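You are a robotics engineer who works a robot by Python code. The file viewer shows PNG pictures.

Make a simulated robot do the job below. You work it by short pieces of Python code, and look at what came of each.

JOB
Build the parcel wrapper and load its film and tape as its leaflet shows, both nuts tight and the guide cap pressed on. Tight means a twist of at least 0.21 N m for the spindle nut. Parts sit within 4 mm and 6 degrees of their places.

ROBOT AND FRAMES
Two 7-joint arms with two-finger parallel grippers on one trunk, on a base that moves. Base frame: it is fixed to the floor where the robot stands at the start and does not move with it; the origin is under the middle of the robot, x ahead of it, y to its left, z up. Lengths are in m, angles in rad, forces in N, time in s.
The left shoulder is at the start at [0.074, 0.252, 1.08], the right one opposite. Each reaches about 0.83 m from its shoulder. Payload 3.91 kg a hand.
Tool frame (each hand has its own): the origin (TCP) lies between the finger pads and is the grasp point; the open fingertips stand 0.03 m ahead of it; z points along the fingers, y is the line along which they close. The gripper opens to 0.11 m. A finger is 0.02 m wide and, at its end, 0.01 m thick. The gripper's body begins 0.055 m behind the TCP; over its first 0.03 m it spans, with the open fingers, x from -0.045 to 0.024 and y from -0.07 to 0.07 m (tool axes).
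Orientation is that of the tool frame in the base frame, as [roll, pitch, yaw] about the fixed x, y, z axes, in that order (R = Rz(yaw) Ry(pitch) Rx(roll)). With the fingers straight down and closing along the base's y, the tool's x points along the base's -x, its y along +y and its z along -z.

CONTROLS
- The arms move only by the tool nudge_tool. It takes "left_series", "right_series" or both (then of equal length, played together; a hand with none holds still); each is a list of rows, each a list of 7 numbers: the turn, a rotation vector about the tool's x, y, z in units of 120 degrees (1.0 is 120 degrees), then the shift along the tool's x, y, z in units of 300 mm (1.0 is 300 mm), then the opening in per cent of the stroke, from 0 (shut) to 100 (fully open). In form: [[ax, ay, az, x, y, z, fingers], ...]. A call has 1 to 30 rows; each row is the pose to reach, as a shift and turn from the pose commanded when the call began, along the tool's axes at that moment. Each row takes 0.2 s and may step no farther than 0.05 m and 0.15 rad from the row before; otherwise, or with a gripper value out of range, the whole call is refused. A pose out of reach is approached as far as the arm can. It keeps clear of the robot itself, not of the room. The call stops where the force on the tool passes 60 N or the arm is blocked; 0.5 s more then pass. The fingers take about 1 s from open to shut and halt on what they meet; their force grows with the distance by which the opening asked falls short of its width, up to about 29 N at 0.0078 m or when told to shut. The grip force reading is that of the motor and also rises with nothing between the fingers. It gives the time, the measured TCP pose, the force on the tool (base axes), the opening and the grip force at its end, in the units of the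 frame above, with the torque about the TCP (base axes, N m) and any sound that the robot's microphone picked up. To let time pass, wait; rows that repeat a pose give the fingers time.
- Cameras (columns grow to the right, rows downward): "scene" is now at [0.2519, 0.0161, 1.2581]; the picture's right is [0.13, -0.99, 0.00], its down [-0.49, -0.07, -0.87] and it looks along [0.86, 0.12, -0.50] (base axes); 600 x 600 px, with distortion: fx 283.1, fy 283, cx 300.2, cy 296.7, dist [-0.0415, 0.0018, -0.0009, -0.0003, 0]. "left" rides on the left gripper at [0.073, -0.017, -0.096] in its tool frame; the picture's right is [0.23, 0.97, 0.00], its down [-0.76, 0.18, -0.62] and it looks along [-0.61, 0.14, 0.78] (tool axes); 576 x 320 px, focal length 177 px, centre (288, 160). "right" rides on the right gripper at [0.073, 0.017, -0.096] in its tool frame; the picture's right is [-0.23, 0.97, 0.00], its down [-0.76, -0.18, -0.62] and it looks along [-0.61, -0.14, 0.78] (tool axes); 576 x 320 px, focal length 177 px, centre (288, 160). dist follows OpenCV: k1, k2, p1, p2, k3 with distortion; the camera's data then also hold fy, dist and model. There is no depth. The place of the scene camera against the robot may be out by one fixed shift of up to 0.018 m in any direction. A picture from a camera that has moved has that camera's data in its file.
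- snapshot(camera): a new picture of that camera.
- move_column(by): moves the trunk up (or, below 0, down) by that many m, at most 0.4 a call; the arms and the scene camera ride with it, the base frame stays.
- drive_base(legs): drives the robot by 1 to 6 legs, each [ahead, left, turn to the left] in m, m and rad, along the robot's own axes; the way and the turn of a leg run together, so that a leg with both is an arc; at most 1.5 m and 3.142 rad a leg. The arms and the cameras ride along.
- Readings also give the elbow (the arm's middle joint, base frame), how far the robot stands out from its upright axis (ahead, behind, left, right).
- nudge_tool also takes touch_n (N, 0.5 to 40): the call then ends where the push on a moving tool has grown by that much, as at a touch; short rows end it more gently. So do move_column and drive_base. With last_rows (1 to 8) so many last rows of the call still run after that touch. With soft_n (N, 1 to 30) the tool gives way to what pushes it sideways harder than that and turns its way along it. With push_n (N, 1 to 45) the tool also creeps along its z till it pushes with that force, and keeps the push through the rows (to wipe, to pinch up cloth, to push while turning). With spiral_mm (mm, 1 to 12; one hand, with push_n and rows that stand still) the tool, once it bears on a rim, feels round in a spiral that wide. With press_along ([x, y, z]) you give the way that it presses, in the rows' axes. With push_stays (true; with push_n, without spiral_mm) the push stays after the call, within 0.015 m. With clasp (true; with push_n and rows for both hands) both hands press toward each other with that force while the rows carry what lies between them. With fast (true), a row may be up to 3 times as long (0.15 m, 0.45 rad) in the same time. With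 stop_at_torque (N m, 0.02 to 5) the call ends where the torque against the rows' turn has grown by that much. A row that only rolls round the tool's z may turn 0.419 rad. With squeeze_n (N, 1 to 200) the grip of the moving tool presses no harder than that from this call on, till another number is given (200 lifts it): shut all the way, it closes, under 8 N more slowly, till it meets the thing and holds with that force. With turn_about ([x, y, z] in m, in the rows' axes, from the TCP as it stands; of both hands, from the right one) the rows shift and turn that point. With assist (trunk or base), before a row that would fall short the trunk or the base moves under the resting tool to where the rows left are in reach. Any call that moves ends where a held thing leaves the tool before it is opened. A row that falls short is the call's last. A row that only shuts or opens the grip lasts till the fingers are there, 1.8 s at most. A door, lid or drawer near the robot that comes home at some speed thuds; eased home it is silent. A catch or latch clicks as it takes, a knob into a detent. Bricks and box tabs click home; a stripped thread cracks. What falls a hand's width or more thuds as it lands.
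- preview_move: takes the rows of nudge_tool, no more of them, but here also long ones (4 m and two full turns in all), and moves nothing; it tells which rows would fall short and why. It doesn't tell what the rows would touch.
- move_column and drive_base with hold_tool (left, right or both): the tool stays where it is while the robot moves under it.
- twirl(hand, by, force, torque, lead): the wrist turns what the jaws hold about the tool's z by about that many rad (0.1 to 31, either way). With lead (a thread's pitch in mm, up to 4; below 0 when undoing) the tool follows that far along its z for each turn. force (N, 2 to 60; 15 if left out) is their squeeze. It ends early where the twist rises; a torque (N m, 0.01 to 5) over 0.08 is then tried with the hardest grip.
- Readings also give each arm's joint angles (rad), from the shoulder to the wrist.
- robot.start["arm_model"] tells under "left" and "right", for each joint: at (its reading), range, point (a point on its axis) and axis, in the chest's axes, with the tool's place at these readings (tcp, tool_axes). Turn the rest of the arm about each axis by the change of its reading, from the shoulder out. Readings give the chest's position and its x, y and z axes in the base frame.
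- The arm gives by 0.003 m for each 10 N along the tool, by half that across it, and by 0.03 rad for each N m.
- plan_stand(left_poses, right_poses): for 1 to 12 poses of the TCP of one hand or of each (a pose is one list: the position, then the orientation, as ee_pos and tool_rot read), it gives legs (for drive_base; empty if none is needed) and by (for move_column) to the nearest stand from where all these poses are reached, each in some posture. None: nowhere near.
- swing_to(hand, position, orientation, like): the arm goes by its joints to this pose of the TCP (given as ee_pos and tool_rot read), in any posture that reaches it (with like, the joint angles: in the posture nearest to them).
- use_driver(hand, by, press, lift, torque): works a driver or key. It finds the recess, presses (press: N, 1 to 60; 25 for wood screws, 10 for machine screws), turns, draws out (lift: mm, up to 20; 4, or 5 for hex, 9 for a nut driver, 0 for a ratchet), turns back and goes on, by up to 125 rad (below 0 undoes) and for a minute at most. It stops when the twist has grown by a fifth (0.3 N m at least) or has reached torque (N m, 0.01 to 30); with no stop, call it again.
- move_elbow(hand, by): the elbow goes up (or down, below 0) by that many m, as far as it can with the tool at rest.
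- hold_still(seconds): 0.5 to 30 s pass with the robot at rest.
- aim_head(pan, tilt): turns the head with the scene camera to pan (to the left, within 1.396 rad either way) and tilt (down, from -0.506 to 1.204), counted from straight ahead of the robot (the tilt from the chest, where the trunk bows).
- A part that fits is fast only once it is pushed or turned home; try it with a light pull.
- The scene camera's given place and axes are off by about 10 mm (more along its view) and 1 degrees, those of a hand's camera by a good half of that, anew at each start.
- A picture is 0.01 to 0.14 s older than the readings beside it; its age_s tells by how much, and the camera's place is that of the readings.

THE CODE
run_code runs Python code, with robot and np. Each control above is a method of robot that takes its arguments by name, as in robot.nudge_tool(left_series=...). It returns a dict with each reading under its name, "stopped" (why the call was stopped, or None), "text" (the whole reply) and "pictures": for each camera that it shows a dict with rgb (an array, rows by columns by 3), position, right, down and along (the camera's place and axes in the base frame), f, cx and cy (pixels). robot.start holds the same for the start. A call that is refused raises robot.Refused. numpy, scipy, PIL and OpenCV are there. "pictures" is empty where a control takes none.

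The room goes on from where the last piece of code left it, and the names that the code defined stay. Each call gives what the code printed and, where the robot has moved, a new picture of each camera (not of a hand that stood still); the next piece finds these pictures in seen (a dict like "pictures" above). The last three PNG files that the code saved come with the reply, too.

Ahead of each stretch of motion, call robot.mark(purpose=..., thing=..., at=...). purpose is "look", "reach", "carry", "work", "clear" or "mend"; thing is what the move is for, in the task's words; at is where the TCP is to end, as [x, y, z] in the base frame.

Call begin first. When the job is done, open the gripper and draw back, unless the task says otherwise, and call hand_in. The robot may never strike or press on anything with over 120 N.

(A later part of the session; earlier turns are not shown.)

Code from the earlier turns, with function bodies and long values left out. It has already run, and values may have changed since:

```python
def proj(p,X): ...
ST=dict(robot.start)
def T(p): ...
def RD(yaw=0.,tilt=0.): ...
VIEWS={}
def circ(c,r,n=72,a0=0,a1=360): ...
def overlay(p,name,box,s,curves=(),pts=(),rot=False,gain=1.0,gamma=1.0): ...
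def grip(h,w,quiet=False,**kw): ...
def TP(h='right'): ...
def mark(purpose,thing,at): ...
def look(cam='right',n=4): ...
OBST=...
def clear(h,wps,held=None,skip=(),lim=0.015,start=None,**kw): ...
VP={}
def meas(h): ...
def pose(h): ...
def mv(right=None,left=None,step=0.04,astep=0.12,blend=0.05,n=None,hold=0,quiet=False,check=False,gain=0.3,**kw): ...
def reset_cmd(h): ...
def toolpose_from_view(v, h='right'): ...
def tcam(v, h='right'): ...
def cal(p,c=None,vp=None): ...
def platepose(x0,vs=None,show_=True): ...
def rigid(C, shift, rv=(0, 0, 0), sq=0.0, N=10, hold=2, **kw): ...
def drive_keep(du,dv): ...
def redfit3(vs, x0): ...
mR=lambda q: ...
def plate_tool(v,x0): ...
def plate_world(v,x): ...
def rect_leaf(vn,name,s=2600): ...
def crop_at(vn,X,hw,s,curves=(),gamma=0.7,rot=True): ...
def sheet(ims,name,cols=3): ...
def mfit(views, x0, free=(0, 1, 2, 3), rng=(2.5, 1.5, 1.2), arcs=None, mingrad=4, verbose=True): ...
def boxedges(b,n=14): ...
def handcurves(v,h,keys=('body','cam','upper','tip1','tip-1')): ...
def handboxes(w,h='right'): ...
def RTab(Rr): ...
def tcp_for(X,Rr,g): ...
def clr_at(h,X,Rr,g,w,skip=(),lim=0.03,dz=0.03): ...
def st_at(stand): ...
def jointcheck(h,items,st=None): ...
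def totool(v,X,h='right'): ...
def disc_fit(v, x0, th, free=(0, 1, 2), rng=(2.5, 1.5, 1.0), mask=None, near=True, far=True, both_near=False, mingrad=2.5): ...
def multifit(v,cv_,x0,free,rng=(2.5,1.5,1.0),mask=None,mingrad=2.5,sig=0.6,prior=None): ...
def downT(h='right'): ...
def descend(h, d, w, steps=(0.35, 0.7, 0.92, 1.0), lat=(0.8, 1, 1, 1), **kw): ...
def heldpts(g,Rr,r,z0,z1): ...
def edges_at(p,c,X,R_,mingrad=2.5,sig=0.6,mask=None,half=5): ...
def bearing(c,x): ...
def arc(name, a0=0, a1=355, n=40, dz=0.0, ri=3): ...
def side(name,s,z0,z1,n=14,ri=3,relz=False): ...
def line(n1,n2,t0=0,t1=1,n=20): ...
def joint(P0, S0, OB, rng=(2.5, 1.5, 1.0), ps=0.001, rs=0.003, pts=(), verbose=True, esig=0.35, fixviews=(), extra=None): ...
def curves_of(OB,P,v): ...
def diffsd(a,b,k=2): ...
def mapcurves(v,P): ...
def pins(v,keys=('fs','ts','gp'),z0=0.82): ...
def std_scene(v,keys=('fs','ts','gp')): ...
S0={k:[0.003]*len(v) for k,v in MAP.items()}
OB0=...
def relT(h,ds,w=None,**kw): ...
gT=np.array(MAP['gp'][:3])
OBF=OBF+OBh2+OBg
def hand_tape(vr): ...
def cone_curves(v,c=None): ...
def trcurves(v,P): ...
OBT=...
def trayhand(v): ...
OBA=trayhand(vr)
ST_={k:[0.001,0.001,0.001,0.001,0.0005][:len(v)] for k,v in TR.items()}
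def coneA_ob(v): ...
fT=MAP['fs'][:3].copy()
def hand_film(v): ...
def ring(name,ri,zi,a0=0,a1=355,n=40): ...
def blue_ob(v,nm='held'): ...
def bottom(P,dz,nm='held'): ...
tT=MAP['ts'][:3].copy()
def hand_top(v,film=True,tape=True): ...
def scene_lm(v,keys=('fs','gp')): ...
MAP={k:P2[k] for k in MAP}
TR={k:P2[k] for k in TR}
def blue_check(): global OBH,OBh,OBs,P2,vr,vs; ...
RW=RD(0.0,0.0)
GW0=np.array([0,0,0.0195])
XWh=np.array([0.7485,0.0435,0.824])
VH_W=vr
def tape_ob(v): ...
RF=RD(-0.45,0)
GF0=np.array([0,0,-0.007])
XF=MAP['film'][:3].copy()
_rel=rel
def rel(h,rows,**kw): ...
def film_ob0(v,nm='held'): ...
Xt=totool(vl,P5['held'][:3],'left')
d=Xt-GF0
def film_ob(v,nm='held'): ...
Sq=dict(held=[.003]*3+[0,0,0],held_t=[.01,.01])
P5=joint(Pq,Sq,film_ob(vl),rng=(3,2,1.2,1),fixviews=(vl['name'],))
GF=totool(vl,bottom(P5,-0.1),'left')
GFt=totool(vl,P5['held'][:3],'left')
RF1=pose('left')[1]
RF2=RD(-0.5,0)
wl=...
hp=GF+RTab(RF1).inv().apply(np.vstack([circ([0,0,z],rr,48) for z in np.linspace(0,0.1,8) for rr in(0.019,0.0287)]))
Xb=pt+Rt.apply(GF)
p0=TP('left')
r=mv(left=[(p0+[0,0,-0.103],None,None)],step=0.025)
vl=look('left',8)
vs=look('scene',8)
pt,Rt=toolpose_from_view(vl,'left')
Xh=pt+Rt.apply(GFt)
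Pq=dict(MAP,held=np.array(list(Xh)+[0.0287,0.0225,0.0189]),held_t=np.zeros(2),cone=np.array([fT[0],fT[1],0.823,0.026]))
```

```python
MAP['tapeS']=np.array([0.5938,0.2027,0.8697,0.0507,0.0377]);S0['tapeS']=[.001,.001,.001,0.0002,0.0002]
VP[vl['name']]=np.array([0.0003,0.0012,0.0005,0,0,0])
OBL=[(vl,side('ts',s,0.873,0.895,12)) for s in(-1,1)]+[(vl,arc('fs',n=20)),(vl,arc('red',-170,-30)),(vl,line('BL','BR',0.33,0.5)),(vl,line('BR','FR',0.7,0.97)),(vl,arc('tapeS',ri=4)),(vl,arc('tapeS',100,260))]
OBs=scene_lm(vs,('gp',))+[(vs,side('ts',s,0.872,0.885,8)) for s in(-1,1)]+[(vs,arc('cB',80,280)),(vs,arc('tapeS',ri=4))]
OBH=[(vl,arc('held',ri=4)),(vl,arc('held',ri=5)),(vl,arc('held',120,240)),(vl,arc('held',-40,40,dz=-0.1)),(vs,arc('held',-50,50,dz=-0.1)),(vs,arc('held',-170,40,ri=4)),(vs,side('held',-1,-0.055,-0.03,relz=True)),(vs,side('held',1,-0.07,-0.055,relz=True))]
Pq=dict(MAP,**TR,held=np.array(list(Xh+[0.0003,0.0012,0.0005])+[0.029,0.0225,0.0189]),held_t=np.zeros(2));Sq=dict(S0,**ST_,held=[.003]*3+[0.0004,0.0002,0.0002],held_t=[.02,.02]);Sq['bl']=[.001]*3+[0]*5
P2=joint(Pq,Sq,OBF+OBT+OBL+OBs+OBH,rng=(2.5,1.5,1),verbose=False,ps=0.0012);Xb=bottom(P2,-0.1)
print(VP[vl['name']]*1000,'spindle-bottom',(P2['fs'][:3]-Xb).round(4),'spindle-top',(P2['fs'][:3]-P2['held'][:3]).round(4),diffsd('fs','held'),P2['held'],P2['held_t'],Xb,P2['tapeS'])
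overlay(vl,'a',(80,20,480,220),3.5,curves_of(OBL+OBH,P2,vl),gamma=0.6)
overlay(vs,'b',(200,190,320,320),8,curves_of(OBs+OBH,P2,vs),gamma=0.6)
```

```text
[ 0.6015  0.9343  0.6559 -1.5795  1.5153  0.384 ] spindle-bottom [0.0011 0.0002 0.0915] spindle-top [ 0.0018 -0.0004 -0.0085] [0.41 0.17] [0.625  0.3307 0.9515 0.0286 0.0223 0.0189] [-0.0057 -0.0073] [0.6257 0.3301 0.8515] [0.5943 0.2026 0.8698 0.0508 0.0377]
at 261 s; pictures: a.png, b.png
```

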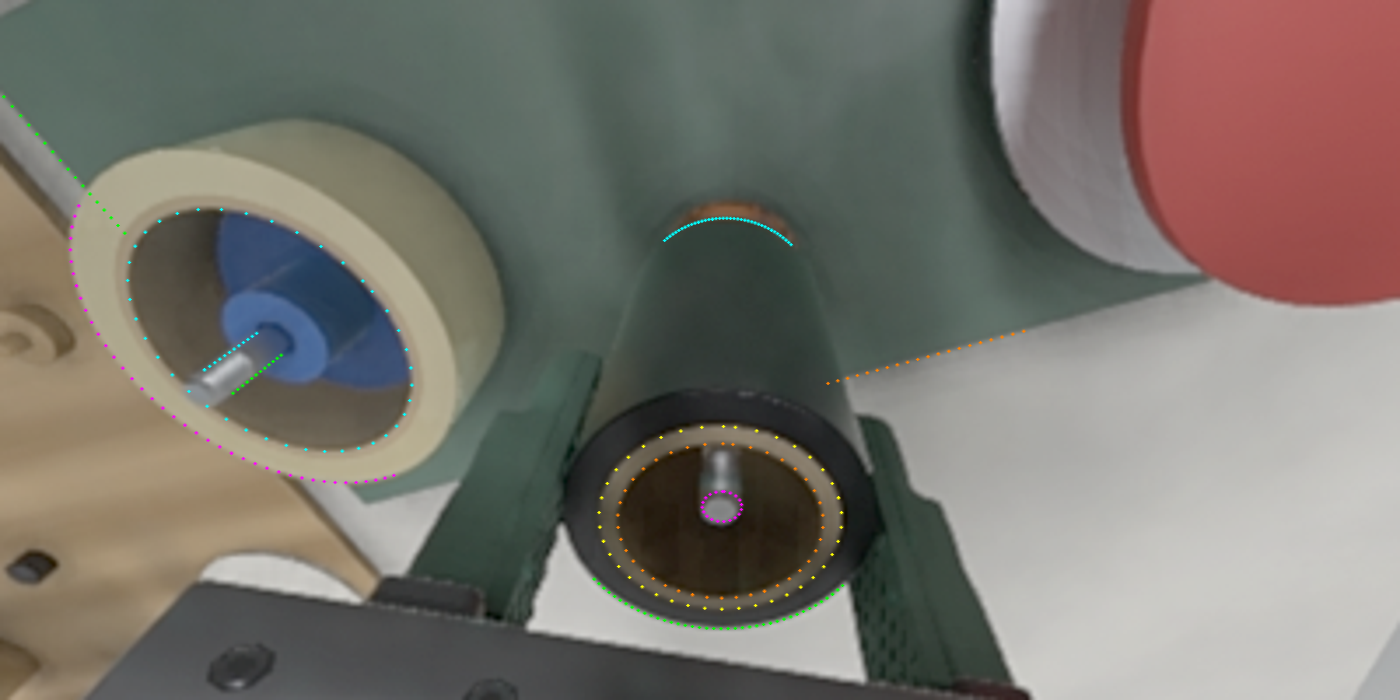

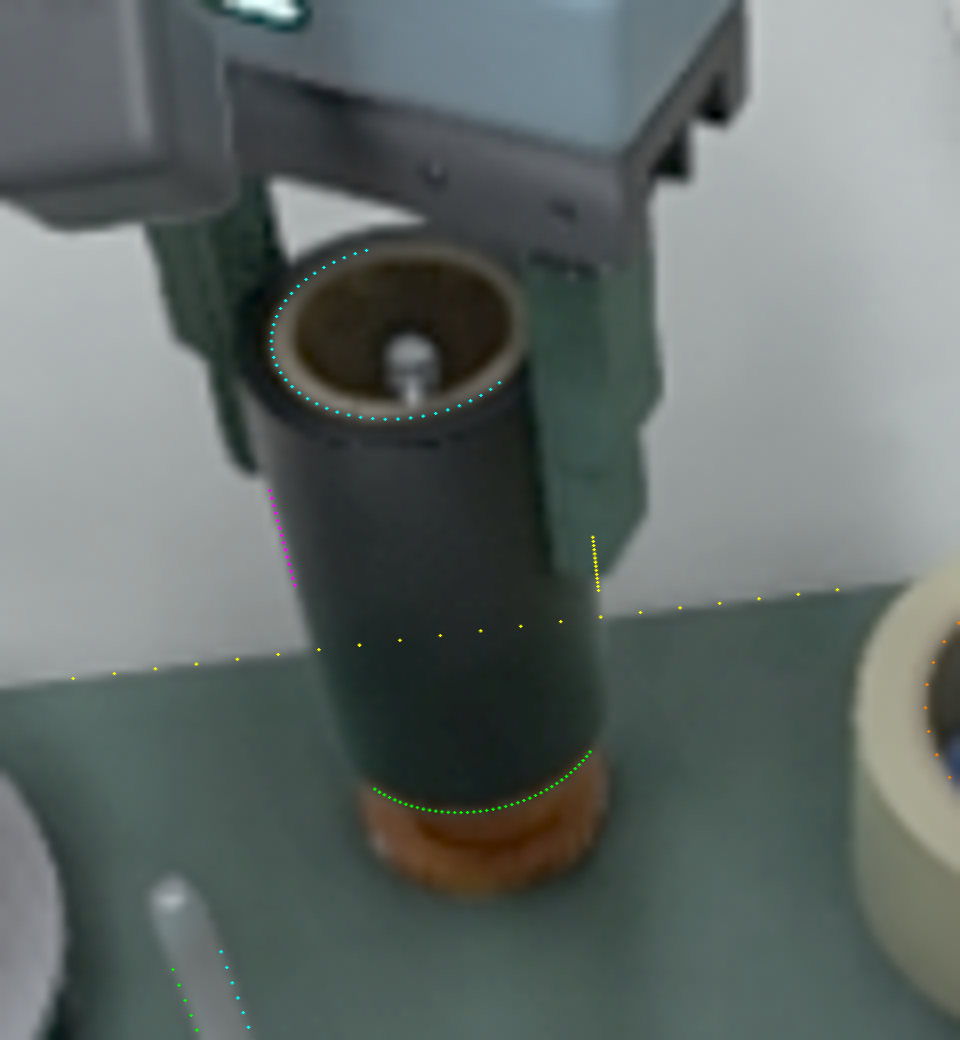

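```python
MAP['tapeS']=P2['tapeS']
du,dv=0.0011,0.0001
r=relT('left',[(du,dv,-z) for z in(0.006,0.012,0.017,0.021,0.024,0.026,0.028,0.030,0.032,0.034)],touch_n=8)
vl=look('left',6);vs=look('scene',6)
pt,Rt=toolpose_from_view(vl,'left');print('bottom',pt+Rt.apply(GF))
overlay(vl,'a',(200,50,380,220),6,[],gamma=0.5)
overlay(vs,'b',(200,190,320,320),8,[circ([fT[0],fT[1],0.823],0.0287),circ([fT[0],fT[1],0.923],0.0287)],gamma=0.6)
```

```text
t=264.0 stop=stopped in row 10 (left hand): the force on the tool changed by as much as was asked; the commanded pose now lies on the row's line, as far along as the tool got
 left T[0.6286 0.3297 0.9132] rv[-0.006 -0.003 -0.5  ] F[1.  0.  0.6] M[ 0.04  0.01 -0.01] w 0.0573 ff 20.2 elbow[0.5  0.61 1.1 ] q7 -2.382
bottom [0.6265 0.3297 0.8218]
at 264 s; pictures: scene, left, a.png, b.png
```

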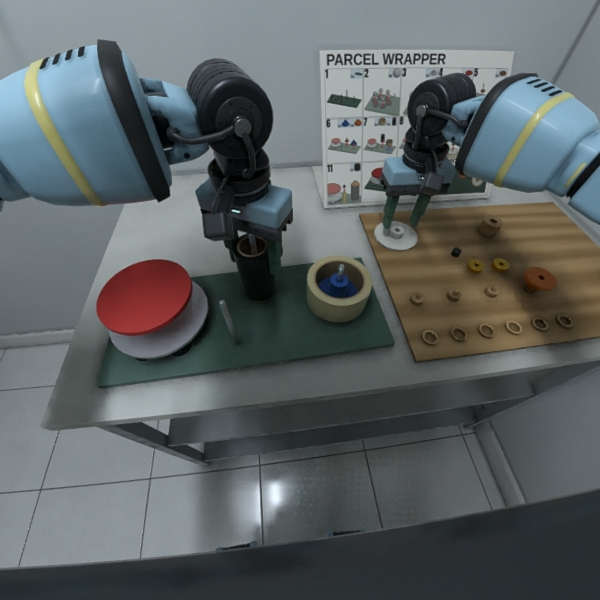

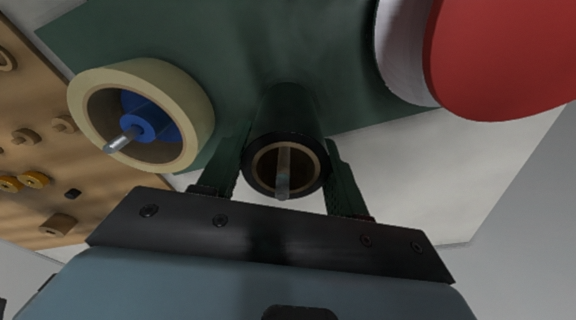

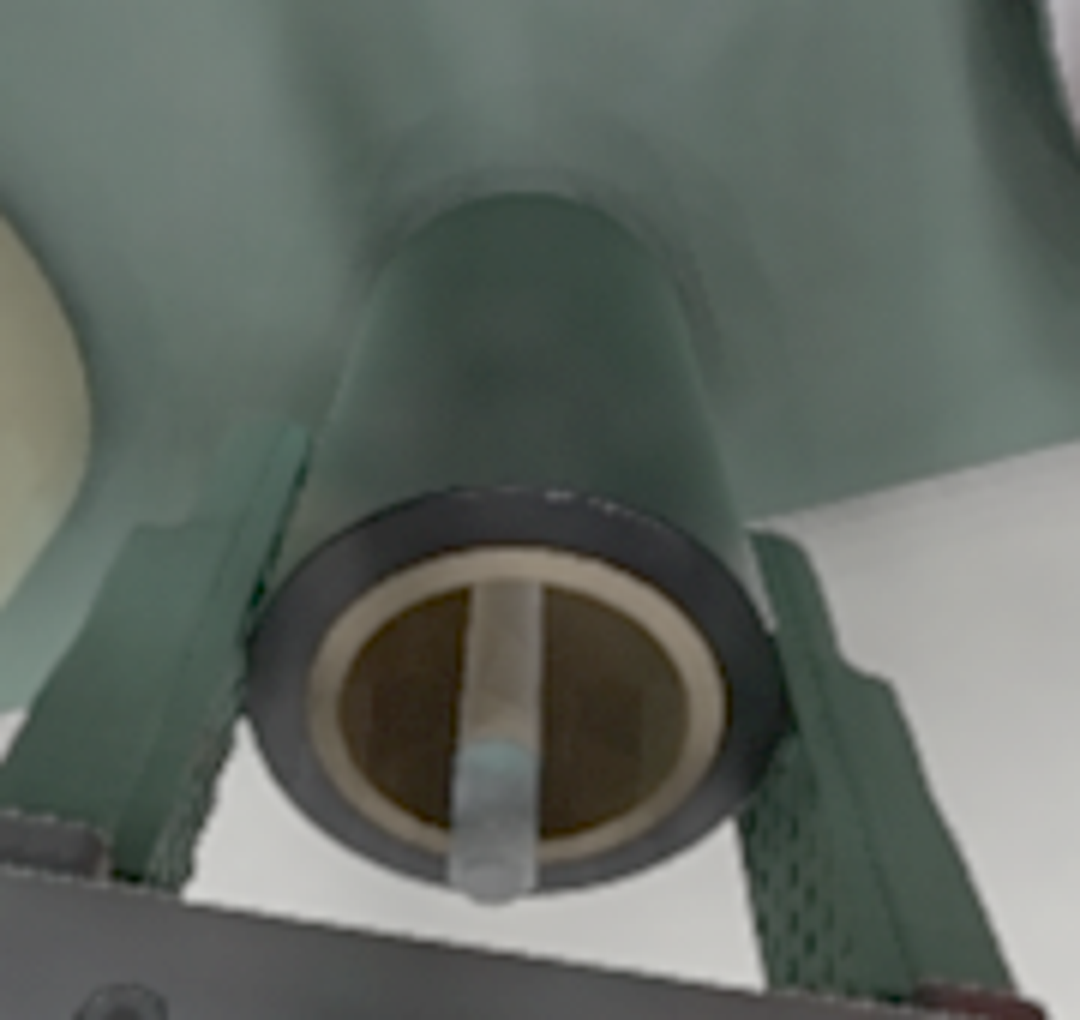

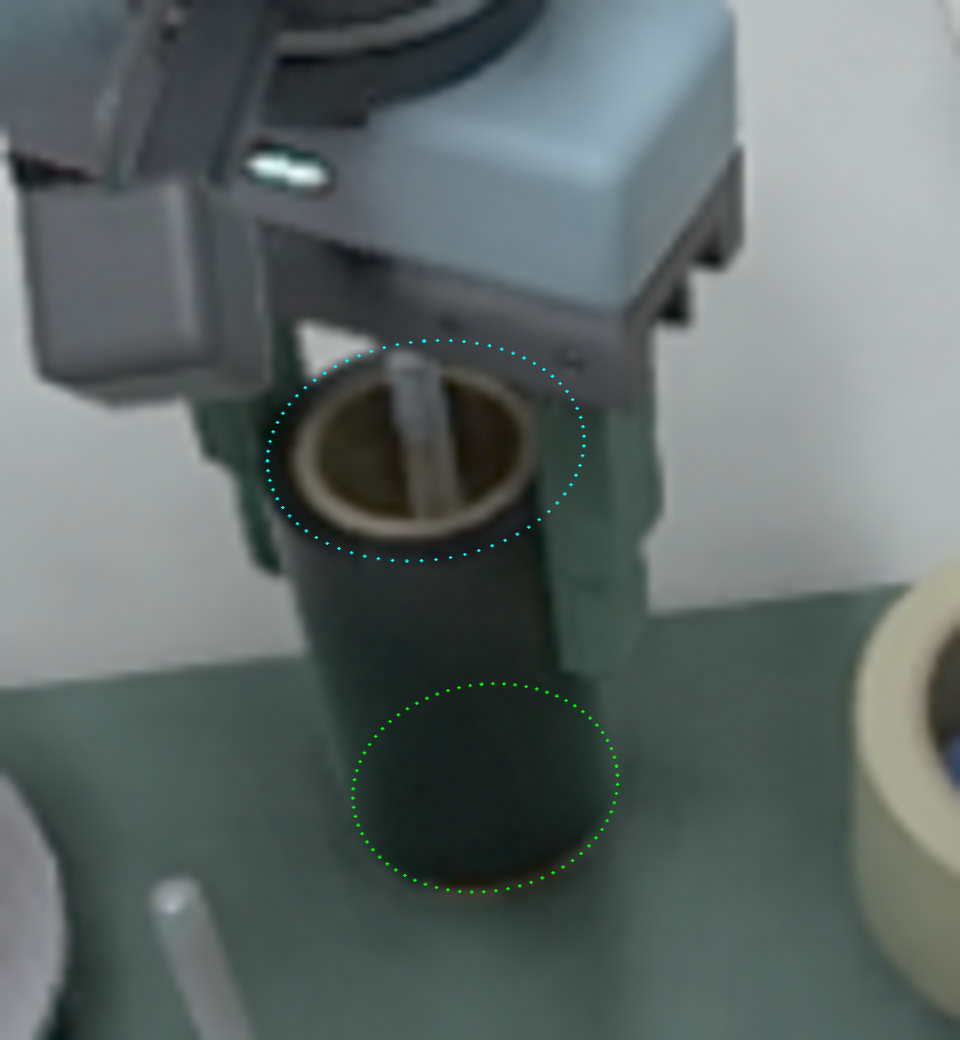

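```python
def simview(h,p,Rr):
    Rt=RTab(Rr);c=tcam(VIEWS['L139'] if h=='left' else VH_W,h);q=dict(c);q['position']=np.array(p)+Rt.apply(c['position'])
    for k in('right','down','along'): q[k]=Rt.apply(c[k])
    return q
for p,Rr in[((0.60,0.60,1.04),RD(-0.5,0)),((0.62,0.60,1.03),RD(-0.4,0.1)),((0.58,0.62,1.03),RD(-0.5,0.25)),((0.64,0.60,1.03),RD(-0.3,0))]:
    c=simview('left',p,Rr);print(p,[proj(c,X).round(0) for X in(fT,tT,gT)],np.linalg.norm(c['position']-fT).round(2));jointcheck('left',[('',p,Rr)])
```

```text
(0.6, 0.6, 1.04) [array([114., 171.]), array([ 54., 153.]), array([84., 94.])] 0.36
 [ 2.43  0.91 -1.57  1.78 -1.32  1.78 -2.74] 0.0 elbow [0.39 0.82 1.16] wrist [0.6  0.6  1.23]
(0.62, 0.6, 1.03) [array([ 80., 138.]), array([  8., 111.]), array([35., 39.])] 0.35
 [ 2.41  0.93 -1.57  1.78 -1.39  1.68 -2.67] 0.0 elbow [0.39 0.82 1.15] wrist [0.6  0.61 1.22]
(0.58, 0.62, 1.03) [array([124., 157.]), array([ 67., 135.]), array([80., 89.])] 0.38
 [ 2.52  1.14 -1.66  2.02 -1.39  1.52 -2.75] 0.0001 elbow [0.33 0.86 1.15] wrist [0.54 0.64 1.21]
(0.64, 0.6, 1.03) [array([ 39., 114.]), array([-49.,  78.]), array([ 3., -9.])] 0.34
 [ 2.38  0.84 -1.56  1.62 -1.37  1.77 -2.63] 0.0 elbow [0.41 0.8  1.15] wrist [0.64 0.6  1.22]
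at 264 s; pictures: none, as the robot has not moved
```

```python
OBST['filmR']=(fT[0],fT[1],0.029,0.81,0.923)
PARK=(0.61,0.59,1.04)
mark('clear','film roll',PARK)
r=grip('left',0.076,quiet=True)
p0=TP('left');wl=[(p0+[0,0,0.1],None,None),(PARK,RD(-0.5,0),None)]
clear('left',wl,lim=0.02,blend=0.04)
r=mv(left=wl,check=True,step=0.04,blend=0.04)
vr=look('right',8);vs=look('scene',8);vl=look('left',8);VH_W=vr;VS1=vs;VL1=vl
TR['wh']=np.array(TR['wh']);TR['wht']=np.array(TR['wht'])
OBW=[(vr,arc('wh',-85,100)),(vr,arc('wht')),(vr,arc('wht',ri=4,n=20)),(vr,arc('n1',90,270)),(vr,arc('n1',ri=4,n=20))]
Sq=dict(S0,**ST_);Sq['bl']=[.001]*3+[0]*5
P4=joint(dict(MAP,**TR),Sq,OB0+OBT+OBA+OBW,rng=(3,2,1.2,1),ps=0.0012,verbose=False)
print(P4['wh'],P4['wht'],VP[vr['name']]*1000)
Xt=totool(vr,P4['wht'][:3]);d=Xt-GW0;print(Xt,totool(vr,P4['wh'][:3]),T(pose('right')[1].apply(d)))
overlay(vr,'a',(220,50,360,180),8,curves_of(OBW,P4,vr),gamma=0.8)
```

```text
clearance {'filmR': (0.0086, 'fing-1', array([0.629, 0.33 , 0.92 ]))}
t=267.1 stop=None
 left T[0.6104 0.5899 1.0406] rv[ 0.     0.001 -0.501] F[-0.1 -0.9 -0.3] M[-0.   -0.04 -0.02] w 0.0765 ff 0.0 elbow[0.41 0.8  1.14] q7 -2.733
[0.7491 0.0434 0.8105 0.0451] [0.7486 0.0435 0.824  0.0139 0.0049] [ 0.2351  0.5381  0.9056  0.4513 -0.2449  1.7059]
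[-0.0014  0.0003  0.0445] [-0.0019  0.0003  0.058 ] [ 0.0013  0.0003 -0.025 ]
at 267 s; pictures: scene, left, a.png
```

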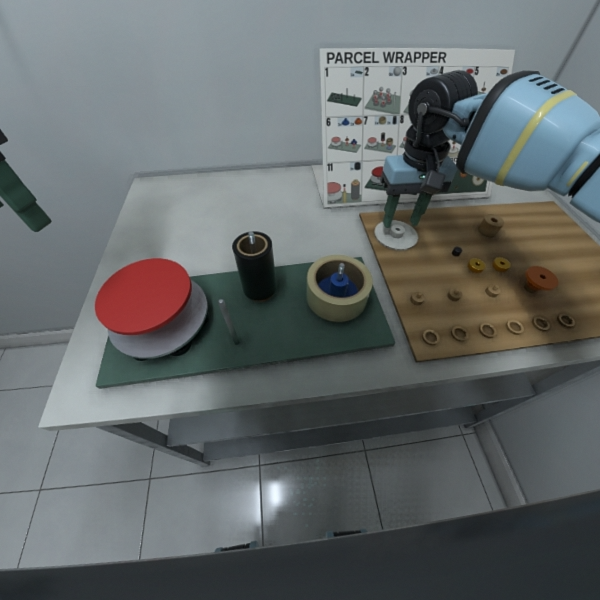

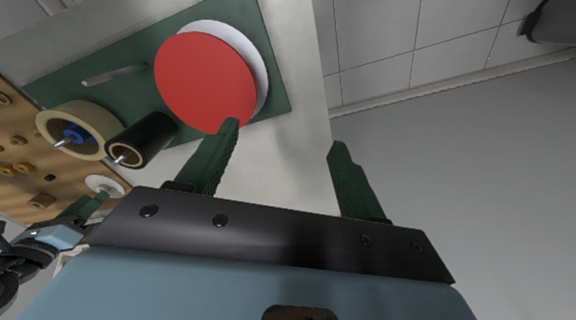

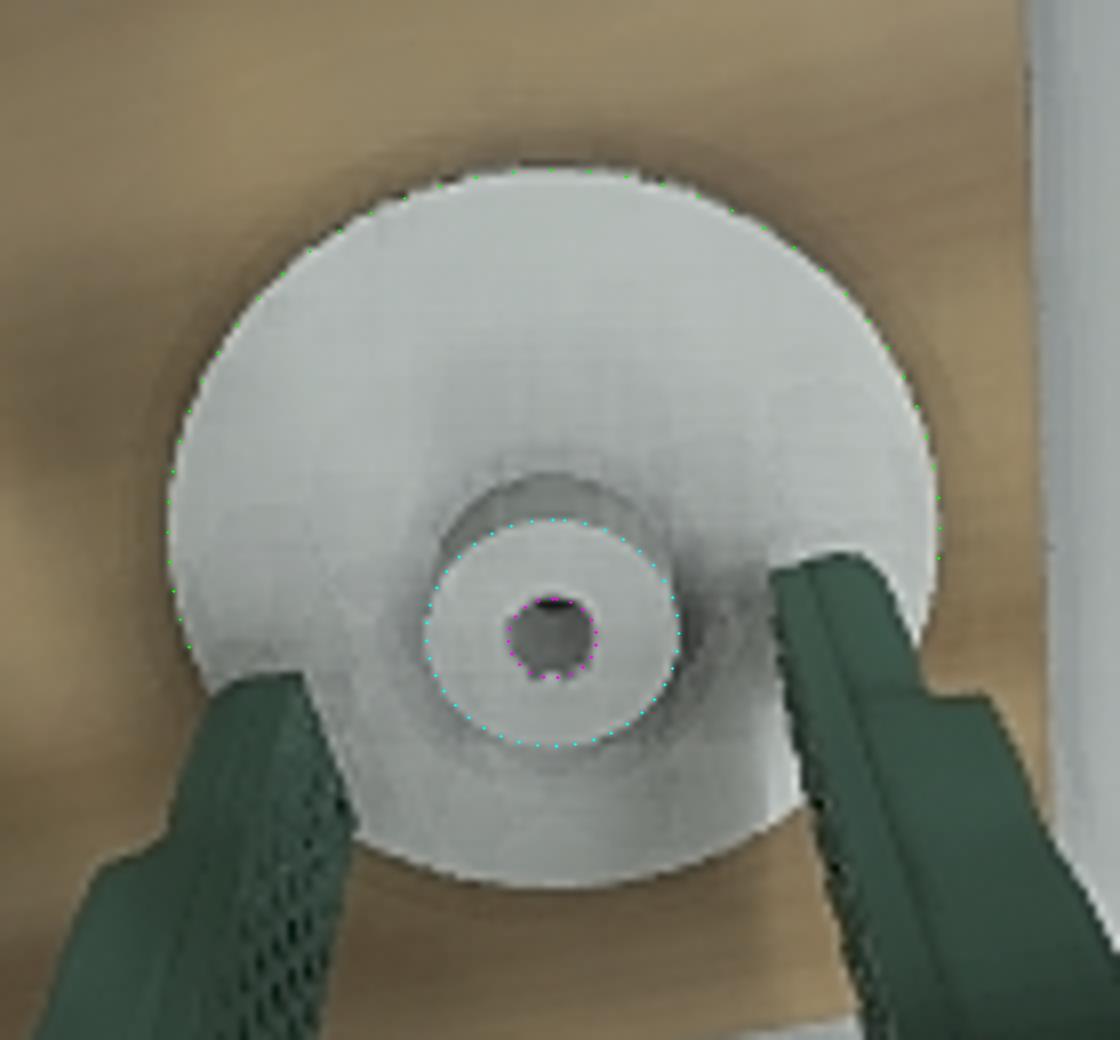

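```python
TR={k:P4[k] for k in TR}
mark('reach','white flange',tcp_for(XWh,RW,GW0))
r=descend('right',d,0.046,touch_n=6)
assert not r['stopped']
r=grip('right',0,squeeze_n=22);assert 0.024<ST['right_width']<0.03
vr=look('right',8)
pt,Rt=toolpose_from_view(vr);Xh=pt+Rt.apply(GW0)
def white_ob(v,nm='held'): return [(v,arc(nm,-70,70)),(v,arc(nm,115,245)),(v,arc(nm,ri=4,n=20)),(v,ring(nm,5,6,-75,95)),(v,ring(nm,5,6,165,195,14))]
WP=[0.0139,0.0049,0.0451,-0.0137]
Pq=dict(held=list(Xh)+WP,held_t=[0,0]);Sq=dict(held=[.003]*3+[0]*4,held_t=[.01,.01])
P5=joint(Pq,Sq,white_ob(vr),rng=(3,2,1.2,1),fixviews=(vr['name'],))
GWb=totool(vr,bottom(P5,-0.018));GWt=totool(vr,P5['held'][:3]);print(GWt,GWb)
overlay(vr,'c',(210,50,370,200),6,curves_of(white_ob(vr),P5,vr),gamma=0.8)
assert np.linalg.norm(GWt-GW0)<0.003
OBST.pop('white');OBST.pop('white2');RW2=RD(0.1,0);p0=TP()
wps=[(p0+[-0.003,0.003,0.07],None,None),(tcp_for([0.68,0.115,0.93],RD(0.05,0),GWb),RD(0.05,0),None),(tcp_for([tT[0]+0.01,tT[1]-0.01,0.935],RW2,GWb),RW2,None),(tcp_for([tT[0],tT[1]-0.0005,0.9095],RW2,GWb),RW2,None)]
clear('right',wps,held=heldpts(GWb,RW,0.045,0,0.004),lim=0.025,blend=0.04)
mark('carry','white flange',tcp_for([tT[0],tT[1],0.87],RW2,GWb))
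r=mv(right=wps,check=True,step=0.03,blend=0.04)
vr=look('right',8);vs=look('scene',6);vl=look('left',8)
pt,Rt=toolpose_from_view(vr);Xh=pt+Rt.apply(GWt)
Pq=dict(MAP,held=np.array(list(Xh)+WP),held_t=np.zeros(2))
overlay(vr,'a',(0,0,576,320),2.5,mapcurves(vr,MAP)[1:]+curves_of(white_ob(vr),Pq,vr),gamma=0.7)
overlay(vs,'b',(280,200,410,330),8,[ring('held',5,6)(Pq,cal(vs)),arc('held')(Pq,cal(vs))],gamma=0.7)
```

```text
t=268.5 stop=None
 right T[0.7489 0.0443 0.8428] rv[-0.002  0.002 -0.   ] F[-0.2  0.6  0.8] M[0.02 0.01 0.06] w 0.0462 ff 0.1 elbow[ 0.46 -0.08  1.05] q7 -2.625
t=269.6 stop=None
 right T[0.7489 0.0443 0.8428] rv[-0.002  0.002 -0.   ] F[-0.4 -1.   0.1] M[-0.02  0.03  0.01] w 0.027 ff 20.1 elbow[ 0.46 -0.08  1.05] q7 -2.625
 * left_mean force: [0.03, 0.04, -0.27]
 * right_mean force: [0.15, 0.0, 0.04]
held [ 0.75    0.0439  0.8233  0.0139  0.0049  0.0451 -0.0137] [0.12 0.09 0.22]
held_t [ 0.     -0.0149] [5.91 3.31]
R148 [-0.  0.  0. -0.  0. -0.]
fit [(39, 0.11), (40, 0.1), (19, 0.6), (40, 0.15), (14, 0.1)]
[-0.0004 -0.      0.0195] [-0.0007  0.0001  0.0375]
clearance {'tapesp': (0.0075, 'held', array([0.592, 0.203, 0.947])), 'table': (0.0092, 'held', array([0.749, 0.045, 0.85 ]))}
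t=272.4 stop=None
 right T[0.5919 0.2029 0.9466] rv[-0.001 -0.001  0.098] F[-0.2  0.4 -1. ] M[ 0.01 -0.    0.  ] w 0.027 ff 20.0 elbow[ 0.47 -0.08  1.09] q7 -1.976
at 272 s; pictures: scene, right, c.png, a.png, b.png
```

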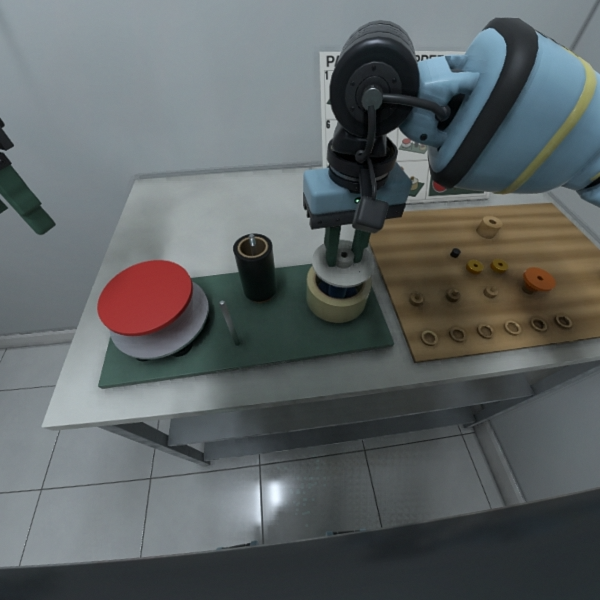

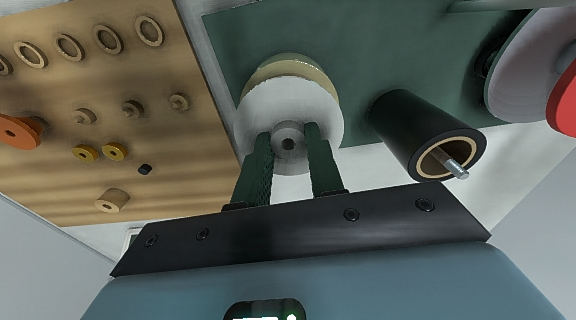

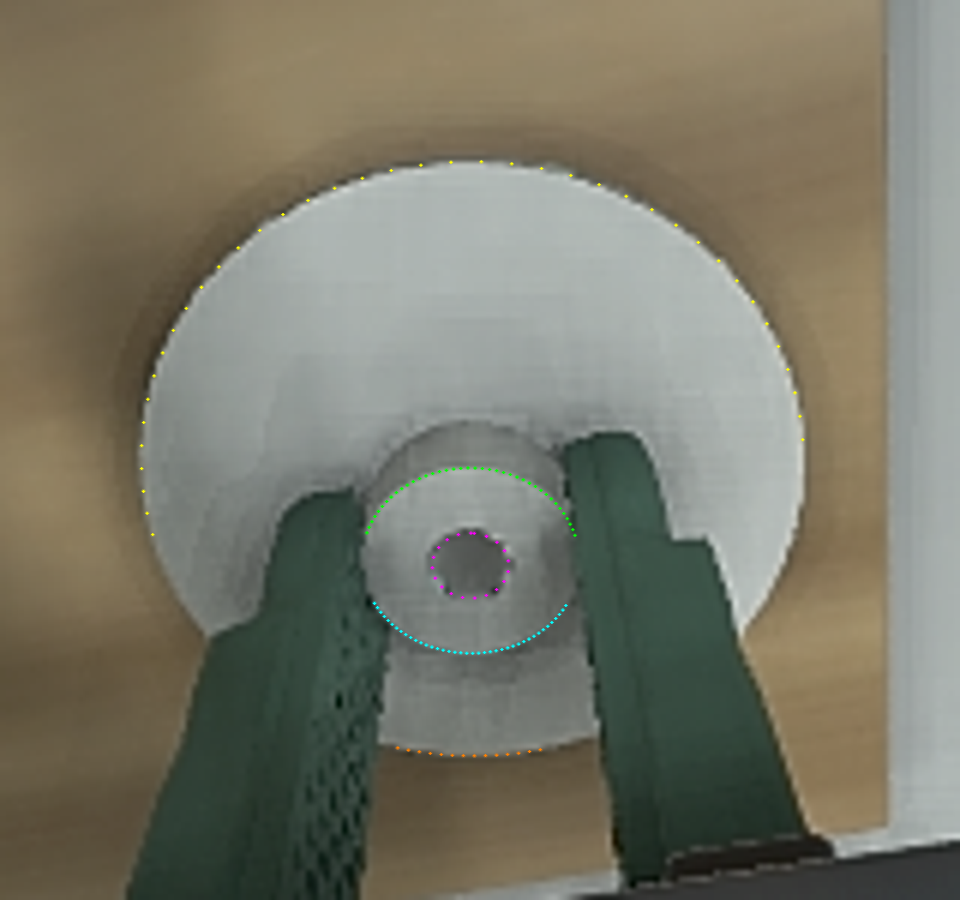

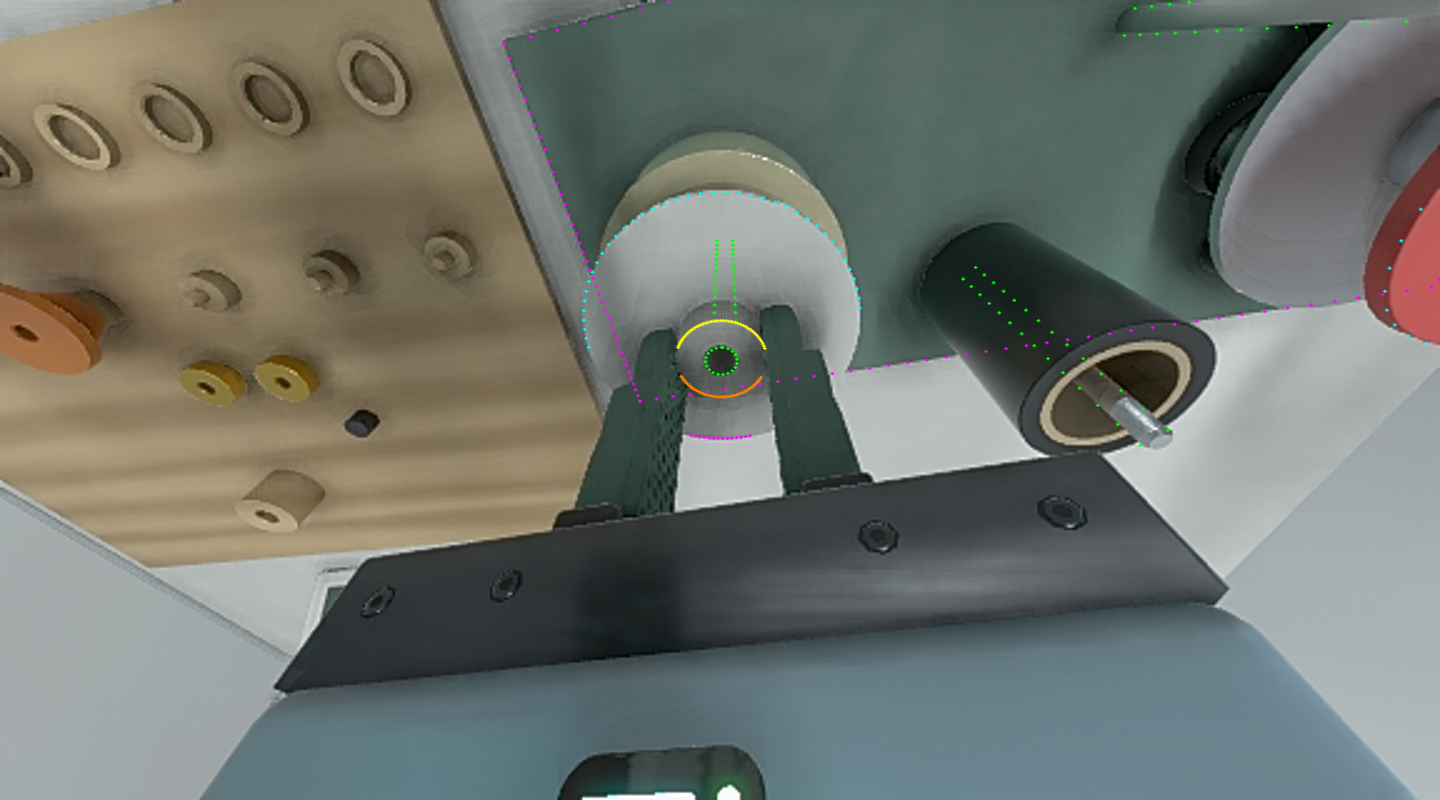

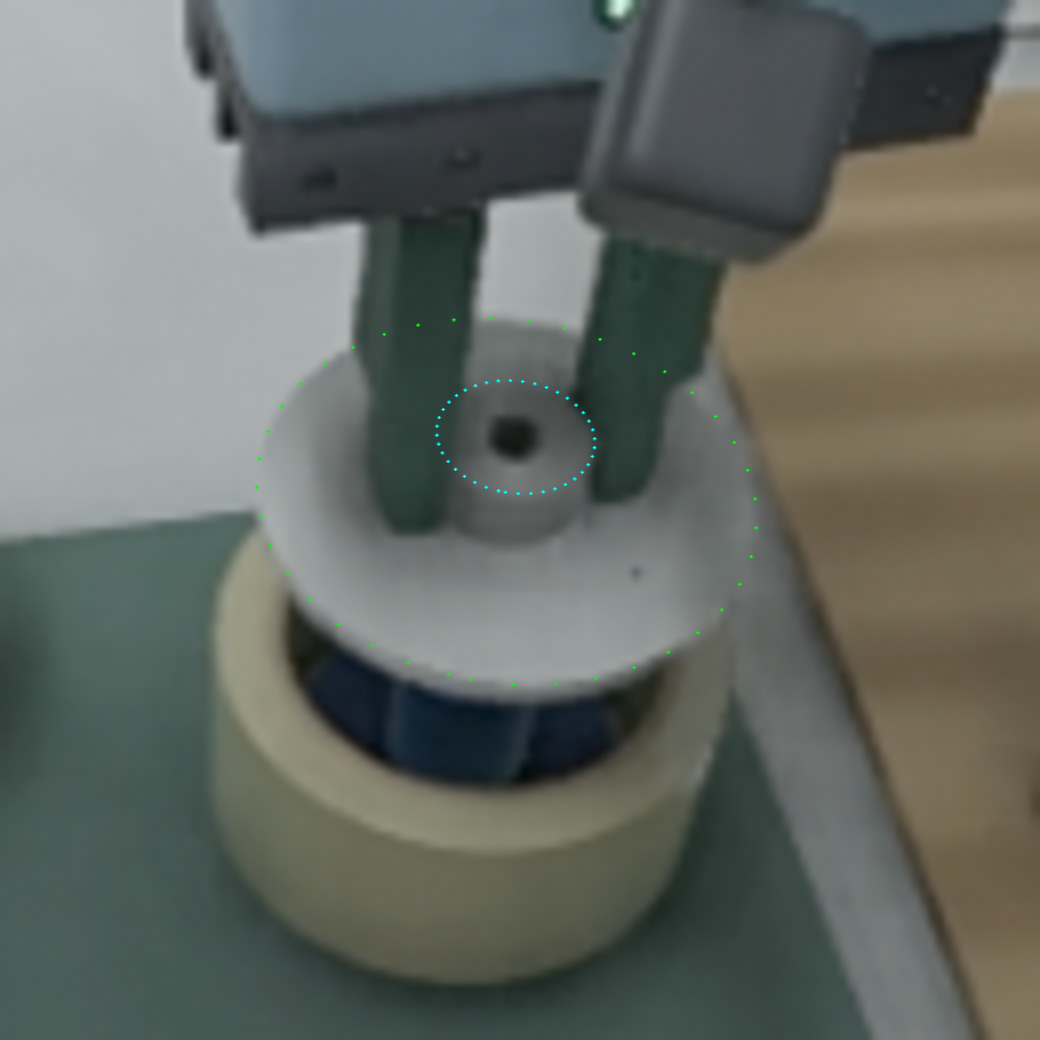

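```python
MAP['filmS']=np.array([0.6265,0.3303,0.9225,0.0287,0.0224]);S0['filmS']=[.001,.001,.001,0.0002,0.0002]
def scene_lm2(v,ts=True,fs=True,tape=True):
    o=[(v,side('gp',s,0.82,0.905)) for s in(-1,1)]+[(v,arc('red',90,270)),(v,line('BL','BR',0.3,0.45)),(v,line('BR','FR',0.4,0.97)),(v,line('FL','BL',0.03,0.35)),(v,line('FL','FR',0.03,0.97))][:4]
    if ts: o+=[(v,side('ts',s,0.872,0.885,8)) for s in(-1,1)]
    if fs: o+=[(v,arc('filmS',-150,150,ri=4)),(v,side('filmS',1,0.87,0.915)),(v,side('filmS',-1,0.87,0.915))]
    if tape: o+=[(v,arc('tapeS',-70,70)),(v,arc('tapeS',-60,60,dz=-0.048)),(v,arc('tapeS',-60,60,ri=4))]
    return o
def left_lm(v,ts=True,fs=True):
    o=[(v,side('gp',s,0.82,0.915)) for s in(-1,1)]+[(v,arc('red',-100,120)),(v,line('FL','BL',0.03,0.97)),(v,arc('tapeS',-60,60))]
    if ts: o+=[(v,side('ts',s,0.872,0.898,12)) for s in(-1,1)]+[(v,arc('tapeS',ri=4))]
    if fs: o+=[(v,arc('filmS',-150,150,ri=4)),(v,side('filmS',1,0.84,0.915)),(v,side('filmS',-1,0.84,0.915))]
    return o
OB1=scene_lm2(VS1)+[(VS1,arc('tapeS',ri=4)),(VS1,arc('cB',80,280))]+left_lm(VL1)
OBh=[(vr,side('fs',s,0.918,0.94,14)) for s in(-1,1)]+[(vr,side('gp',-1,0.82,0.87)),(vr,line('BL','BR',0.35,0.42)),(vr,line('BL','BR',0.66,0.76)),(vr,line('BR','FR',0.5,0.97)),(vr,arc('filmS',-130,130,ri=4)),(vr,arc('tapeS',-50,50)),(vr,arc('cB',ri=4,n=20)),(vr,arc('n1',90,270)),(vr,arc('n2',90,270))]
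OBs=scene_lm2(vs,ts=False)+[(vs,arc('cB',80,280))]
OBH=white_ob(vr)+[(vs,ring('held',5,6,-130,-60)),(vs,ring('held',5,6,80,130)),(vs,arc('held',-60,60,dz=-0.018,ri=5)),(vs,arc('held',ri=4,n=20))]
Pq=dict(MAP,**TR,held=np.array(list(Xh)+WP),held_t=np.zeros(2));Sq=dict(S0,**ST_,held=[.003]*3+[0,0,0.0001,0],held_t=[.01,.01]);Sq['bl']=[.001]*3+[0]*5
P2=joint(Pq,Sq,OBF+OBT+OB1+OBh+OBs+OBH,rng=(3,2,1.2,1),verbose=False,ps=0.0012);Xb=bottom(P2,-0.018)
print(VP[vr['name']]*1000,'spindle-held',(P2['ts'][:3]-Xb).round(4),diffsd('ts','held'),totool(vr,Xb),GWb,P2['held_t'],P2['ts'],P2['filmS'],P2['fs'],'meas',T(meas('right')[0]))
overlay(vr,'a',(0,0,576,320),2.5,curves_of(OBh+OBH,P2,vr),gamma=0.7)
overlay(VL1,'b',(0,0,320,200),4.5,curves_of(OB1,P2,VL1),gamma=0.7)
overlay(vl,'c',(20,90,180,190),8,[ring('held',5,6)(P2,cal(vl)),side('ts',1,0.87,0.9)(P2,cal(vl)),side('ts',-1,0.87,0.9)(P2,cal(vl))],gamma=0.7)
```

```text
[ 0.5964 -0.4267 -0.6391  1.5171  2.2336  0.145 ] spindle-held [ 0.0006  0.0011 -0.0085] [0.28 0.19] [-0.0001  0.0001  0.0367] [-0.0007  0.0001  0.0375] [ 0.0014 -0.0093] [0.5925 0.2034 0.9015 0.0039] [0.6274 0.3312 0.9226 0.0284 0.0223] [0.6267 0.3303 0.943  0.0039] meas [0.5925 0.2022 0.9459]
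at 272 s; pictures: a.png, b.png, c.png
```

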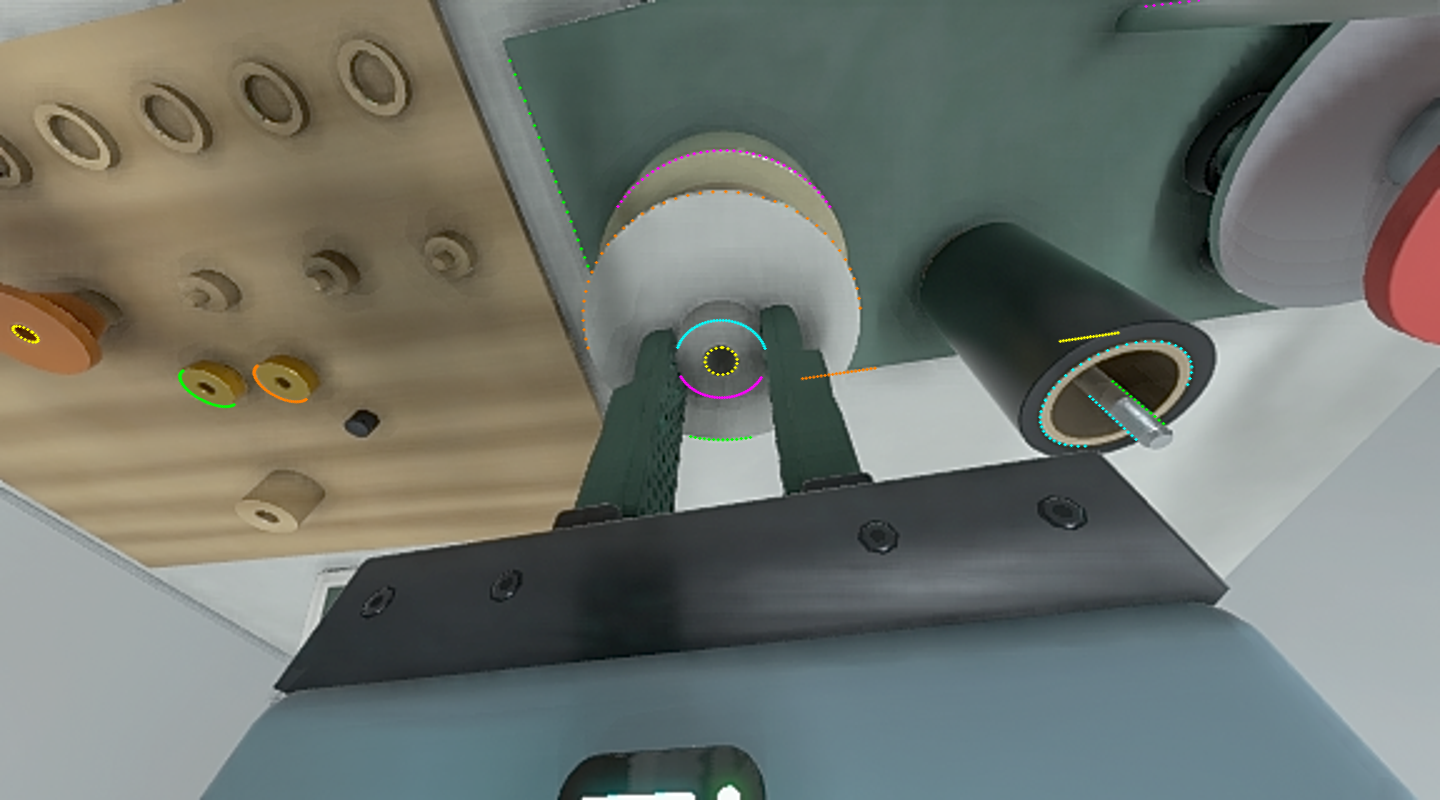

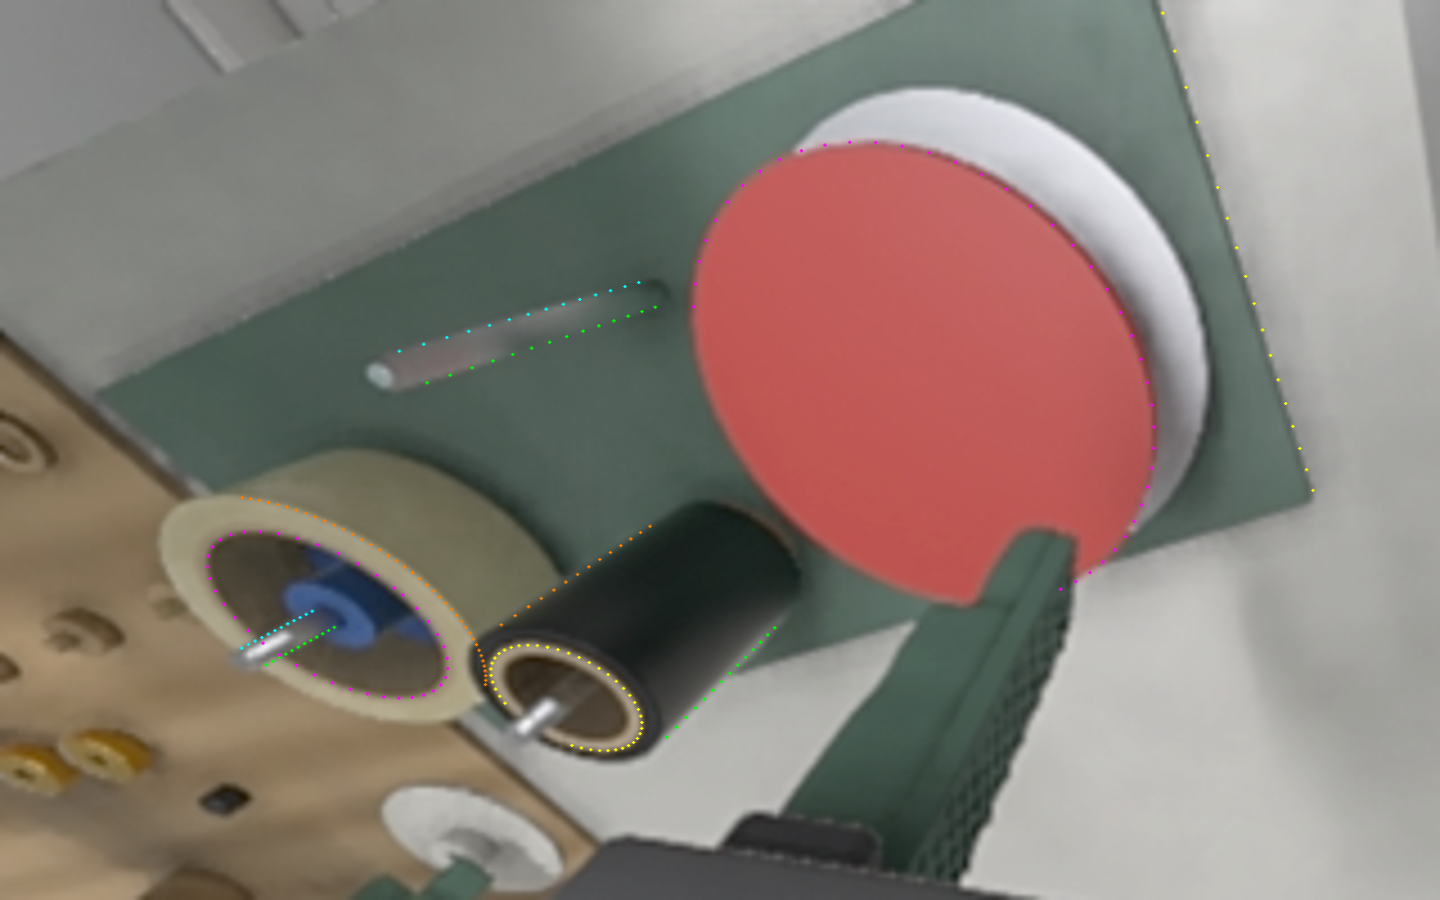

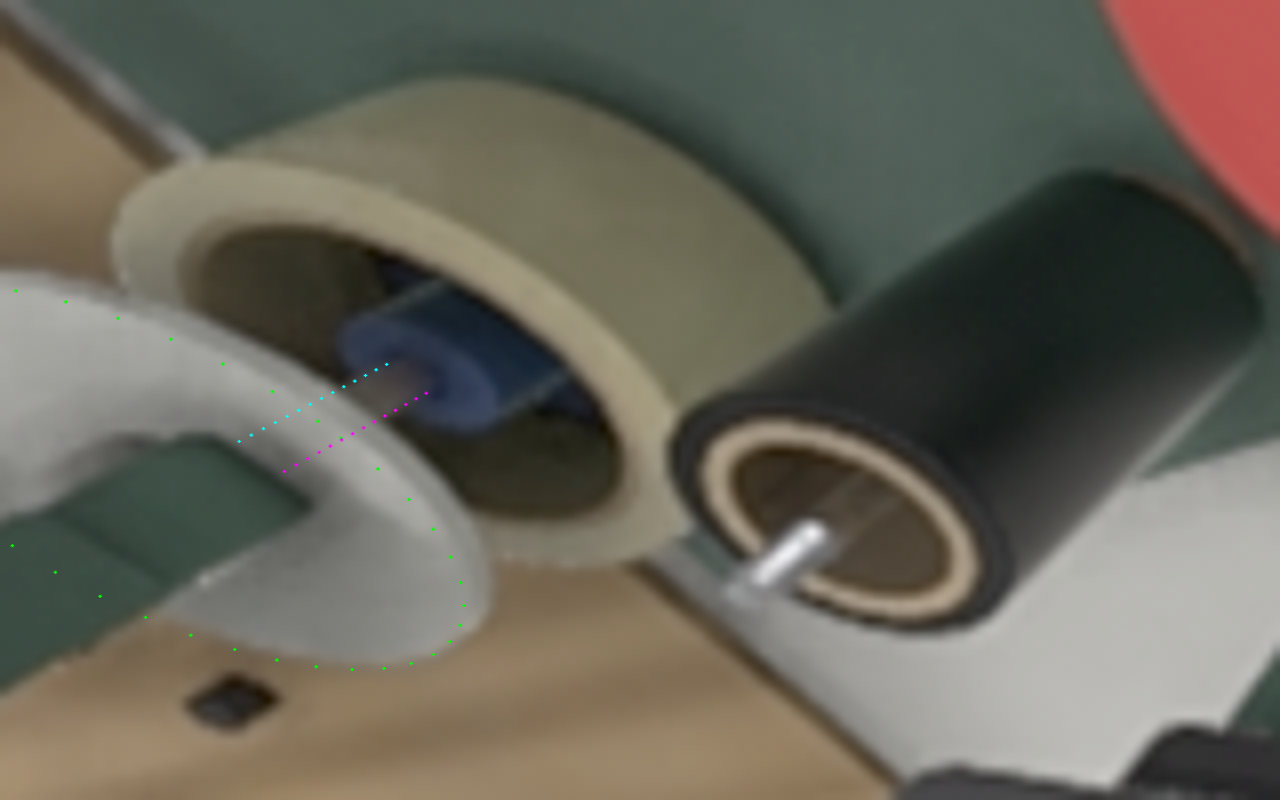

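```python
MAP={k:P2[k] for k in MAP};TR={k:P2[k] for k in TR}
du,dv=0.0004,0.0010
r=relT('right',[(du,dv,-z) for z in(0.003,0.006,0.008,0.010,0.012,0.015)],touch_n=4)
if not r['stopped']:
    r=relT('right',[(0,0,-z) for z in(0.008,0.016,0.021,0.0235,0.0255,0.0275,0.0295,0.031)],touch_n=6)
vr=look('right',4);vs=look('scene',4)
pt,Rt=toolpose_from_view(vr);print('bottom',pt+Rt.apply(GWb))
overlay(vs,'b',(280,220,410,350),7,[circ([tT[0],tT[1],0.874],0.045)],gamma=0.7)
overlay(vr,'a',(210,50,370,200),6,[],gamma=0.7)
```

```text
t=274.0 stop=None
 right T[0.5923 0.204  0.9315] rv[-0.002 -0.001  0.098] F[-0.1 -0.4 -0.2] M[0.   0.01 0.02] w 0.027 ff 19.8 elbow[ 0.47 -0.08  1.08] q7 -1.977
t=276.5 stop=stopped in row 8 (right hand): the force on the tool changed by as much as was asked; the commanded pose now lies on the row's line, as far along as the tool got
 right T[0.5929 0.2027 0.9051] rv[-0.003 -0.002  0.095] F[-0.5  0.1  0.1] M[0.02 0.02 0.01] w 0.027 ff 19.6 elbow[ 0.47 -0.08  1.07] q7 -1.977
bottom [0.5928 0.2036 0.8688]
at 276 s; pictures: scene, right, b.png, a.png
```

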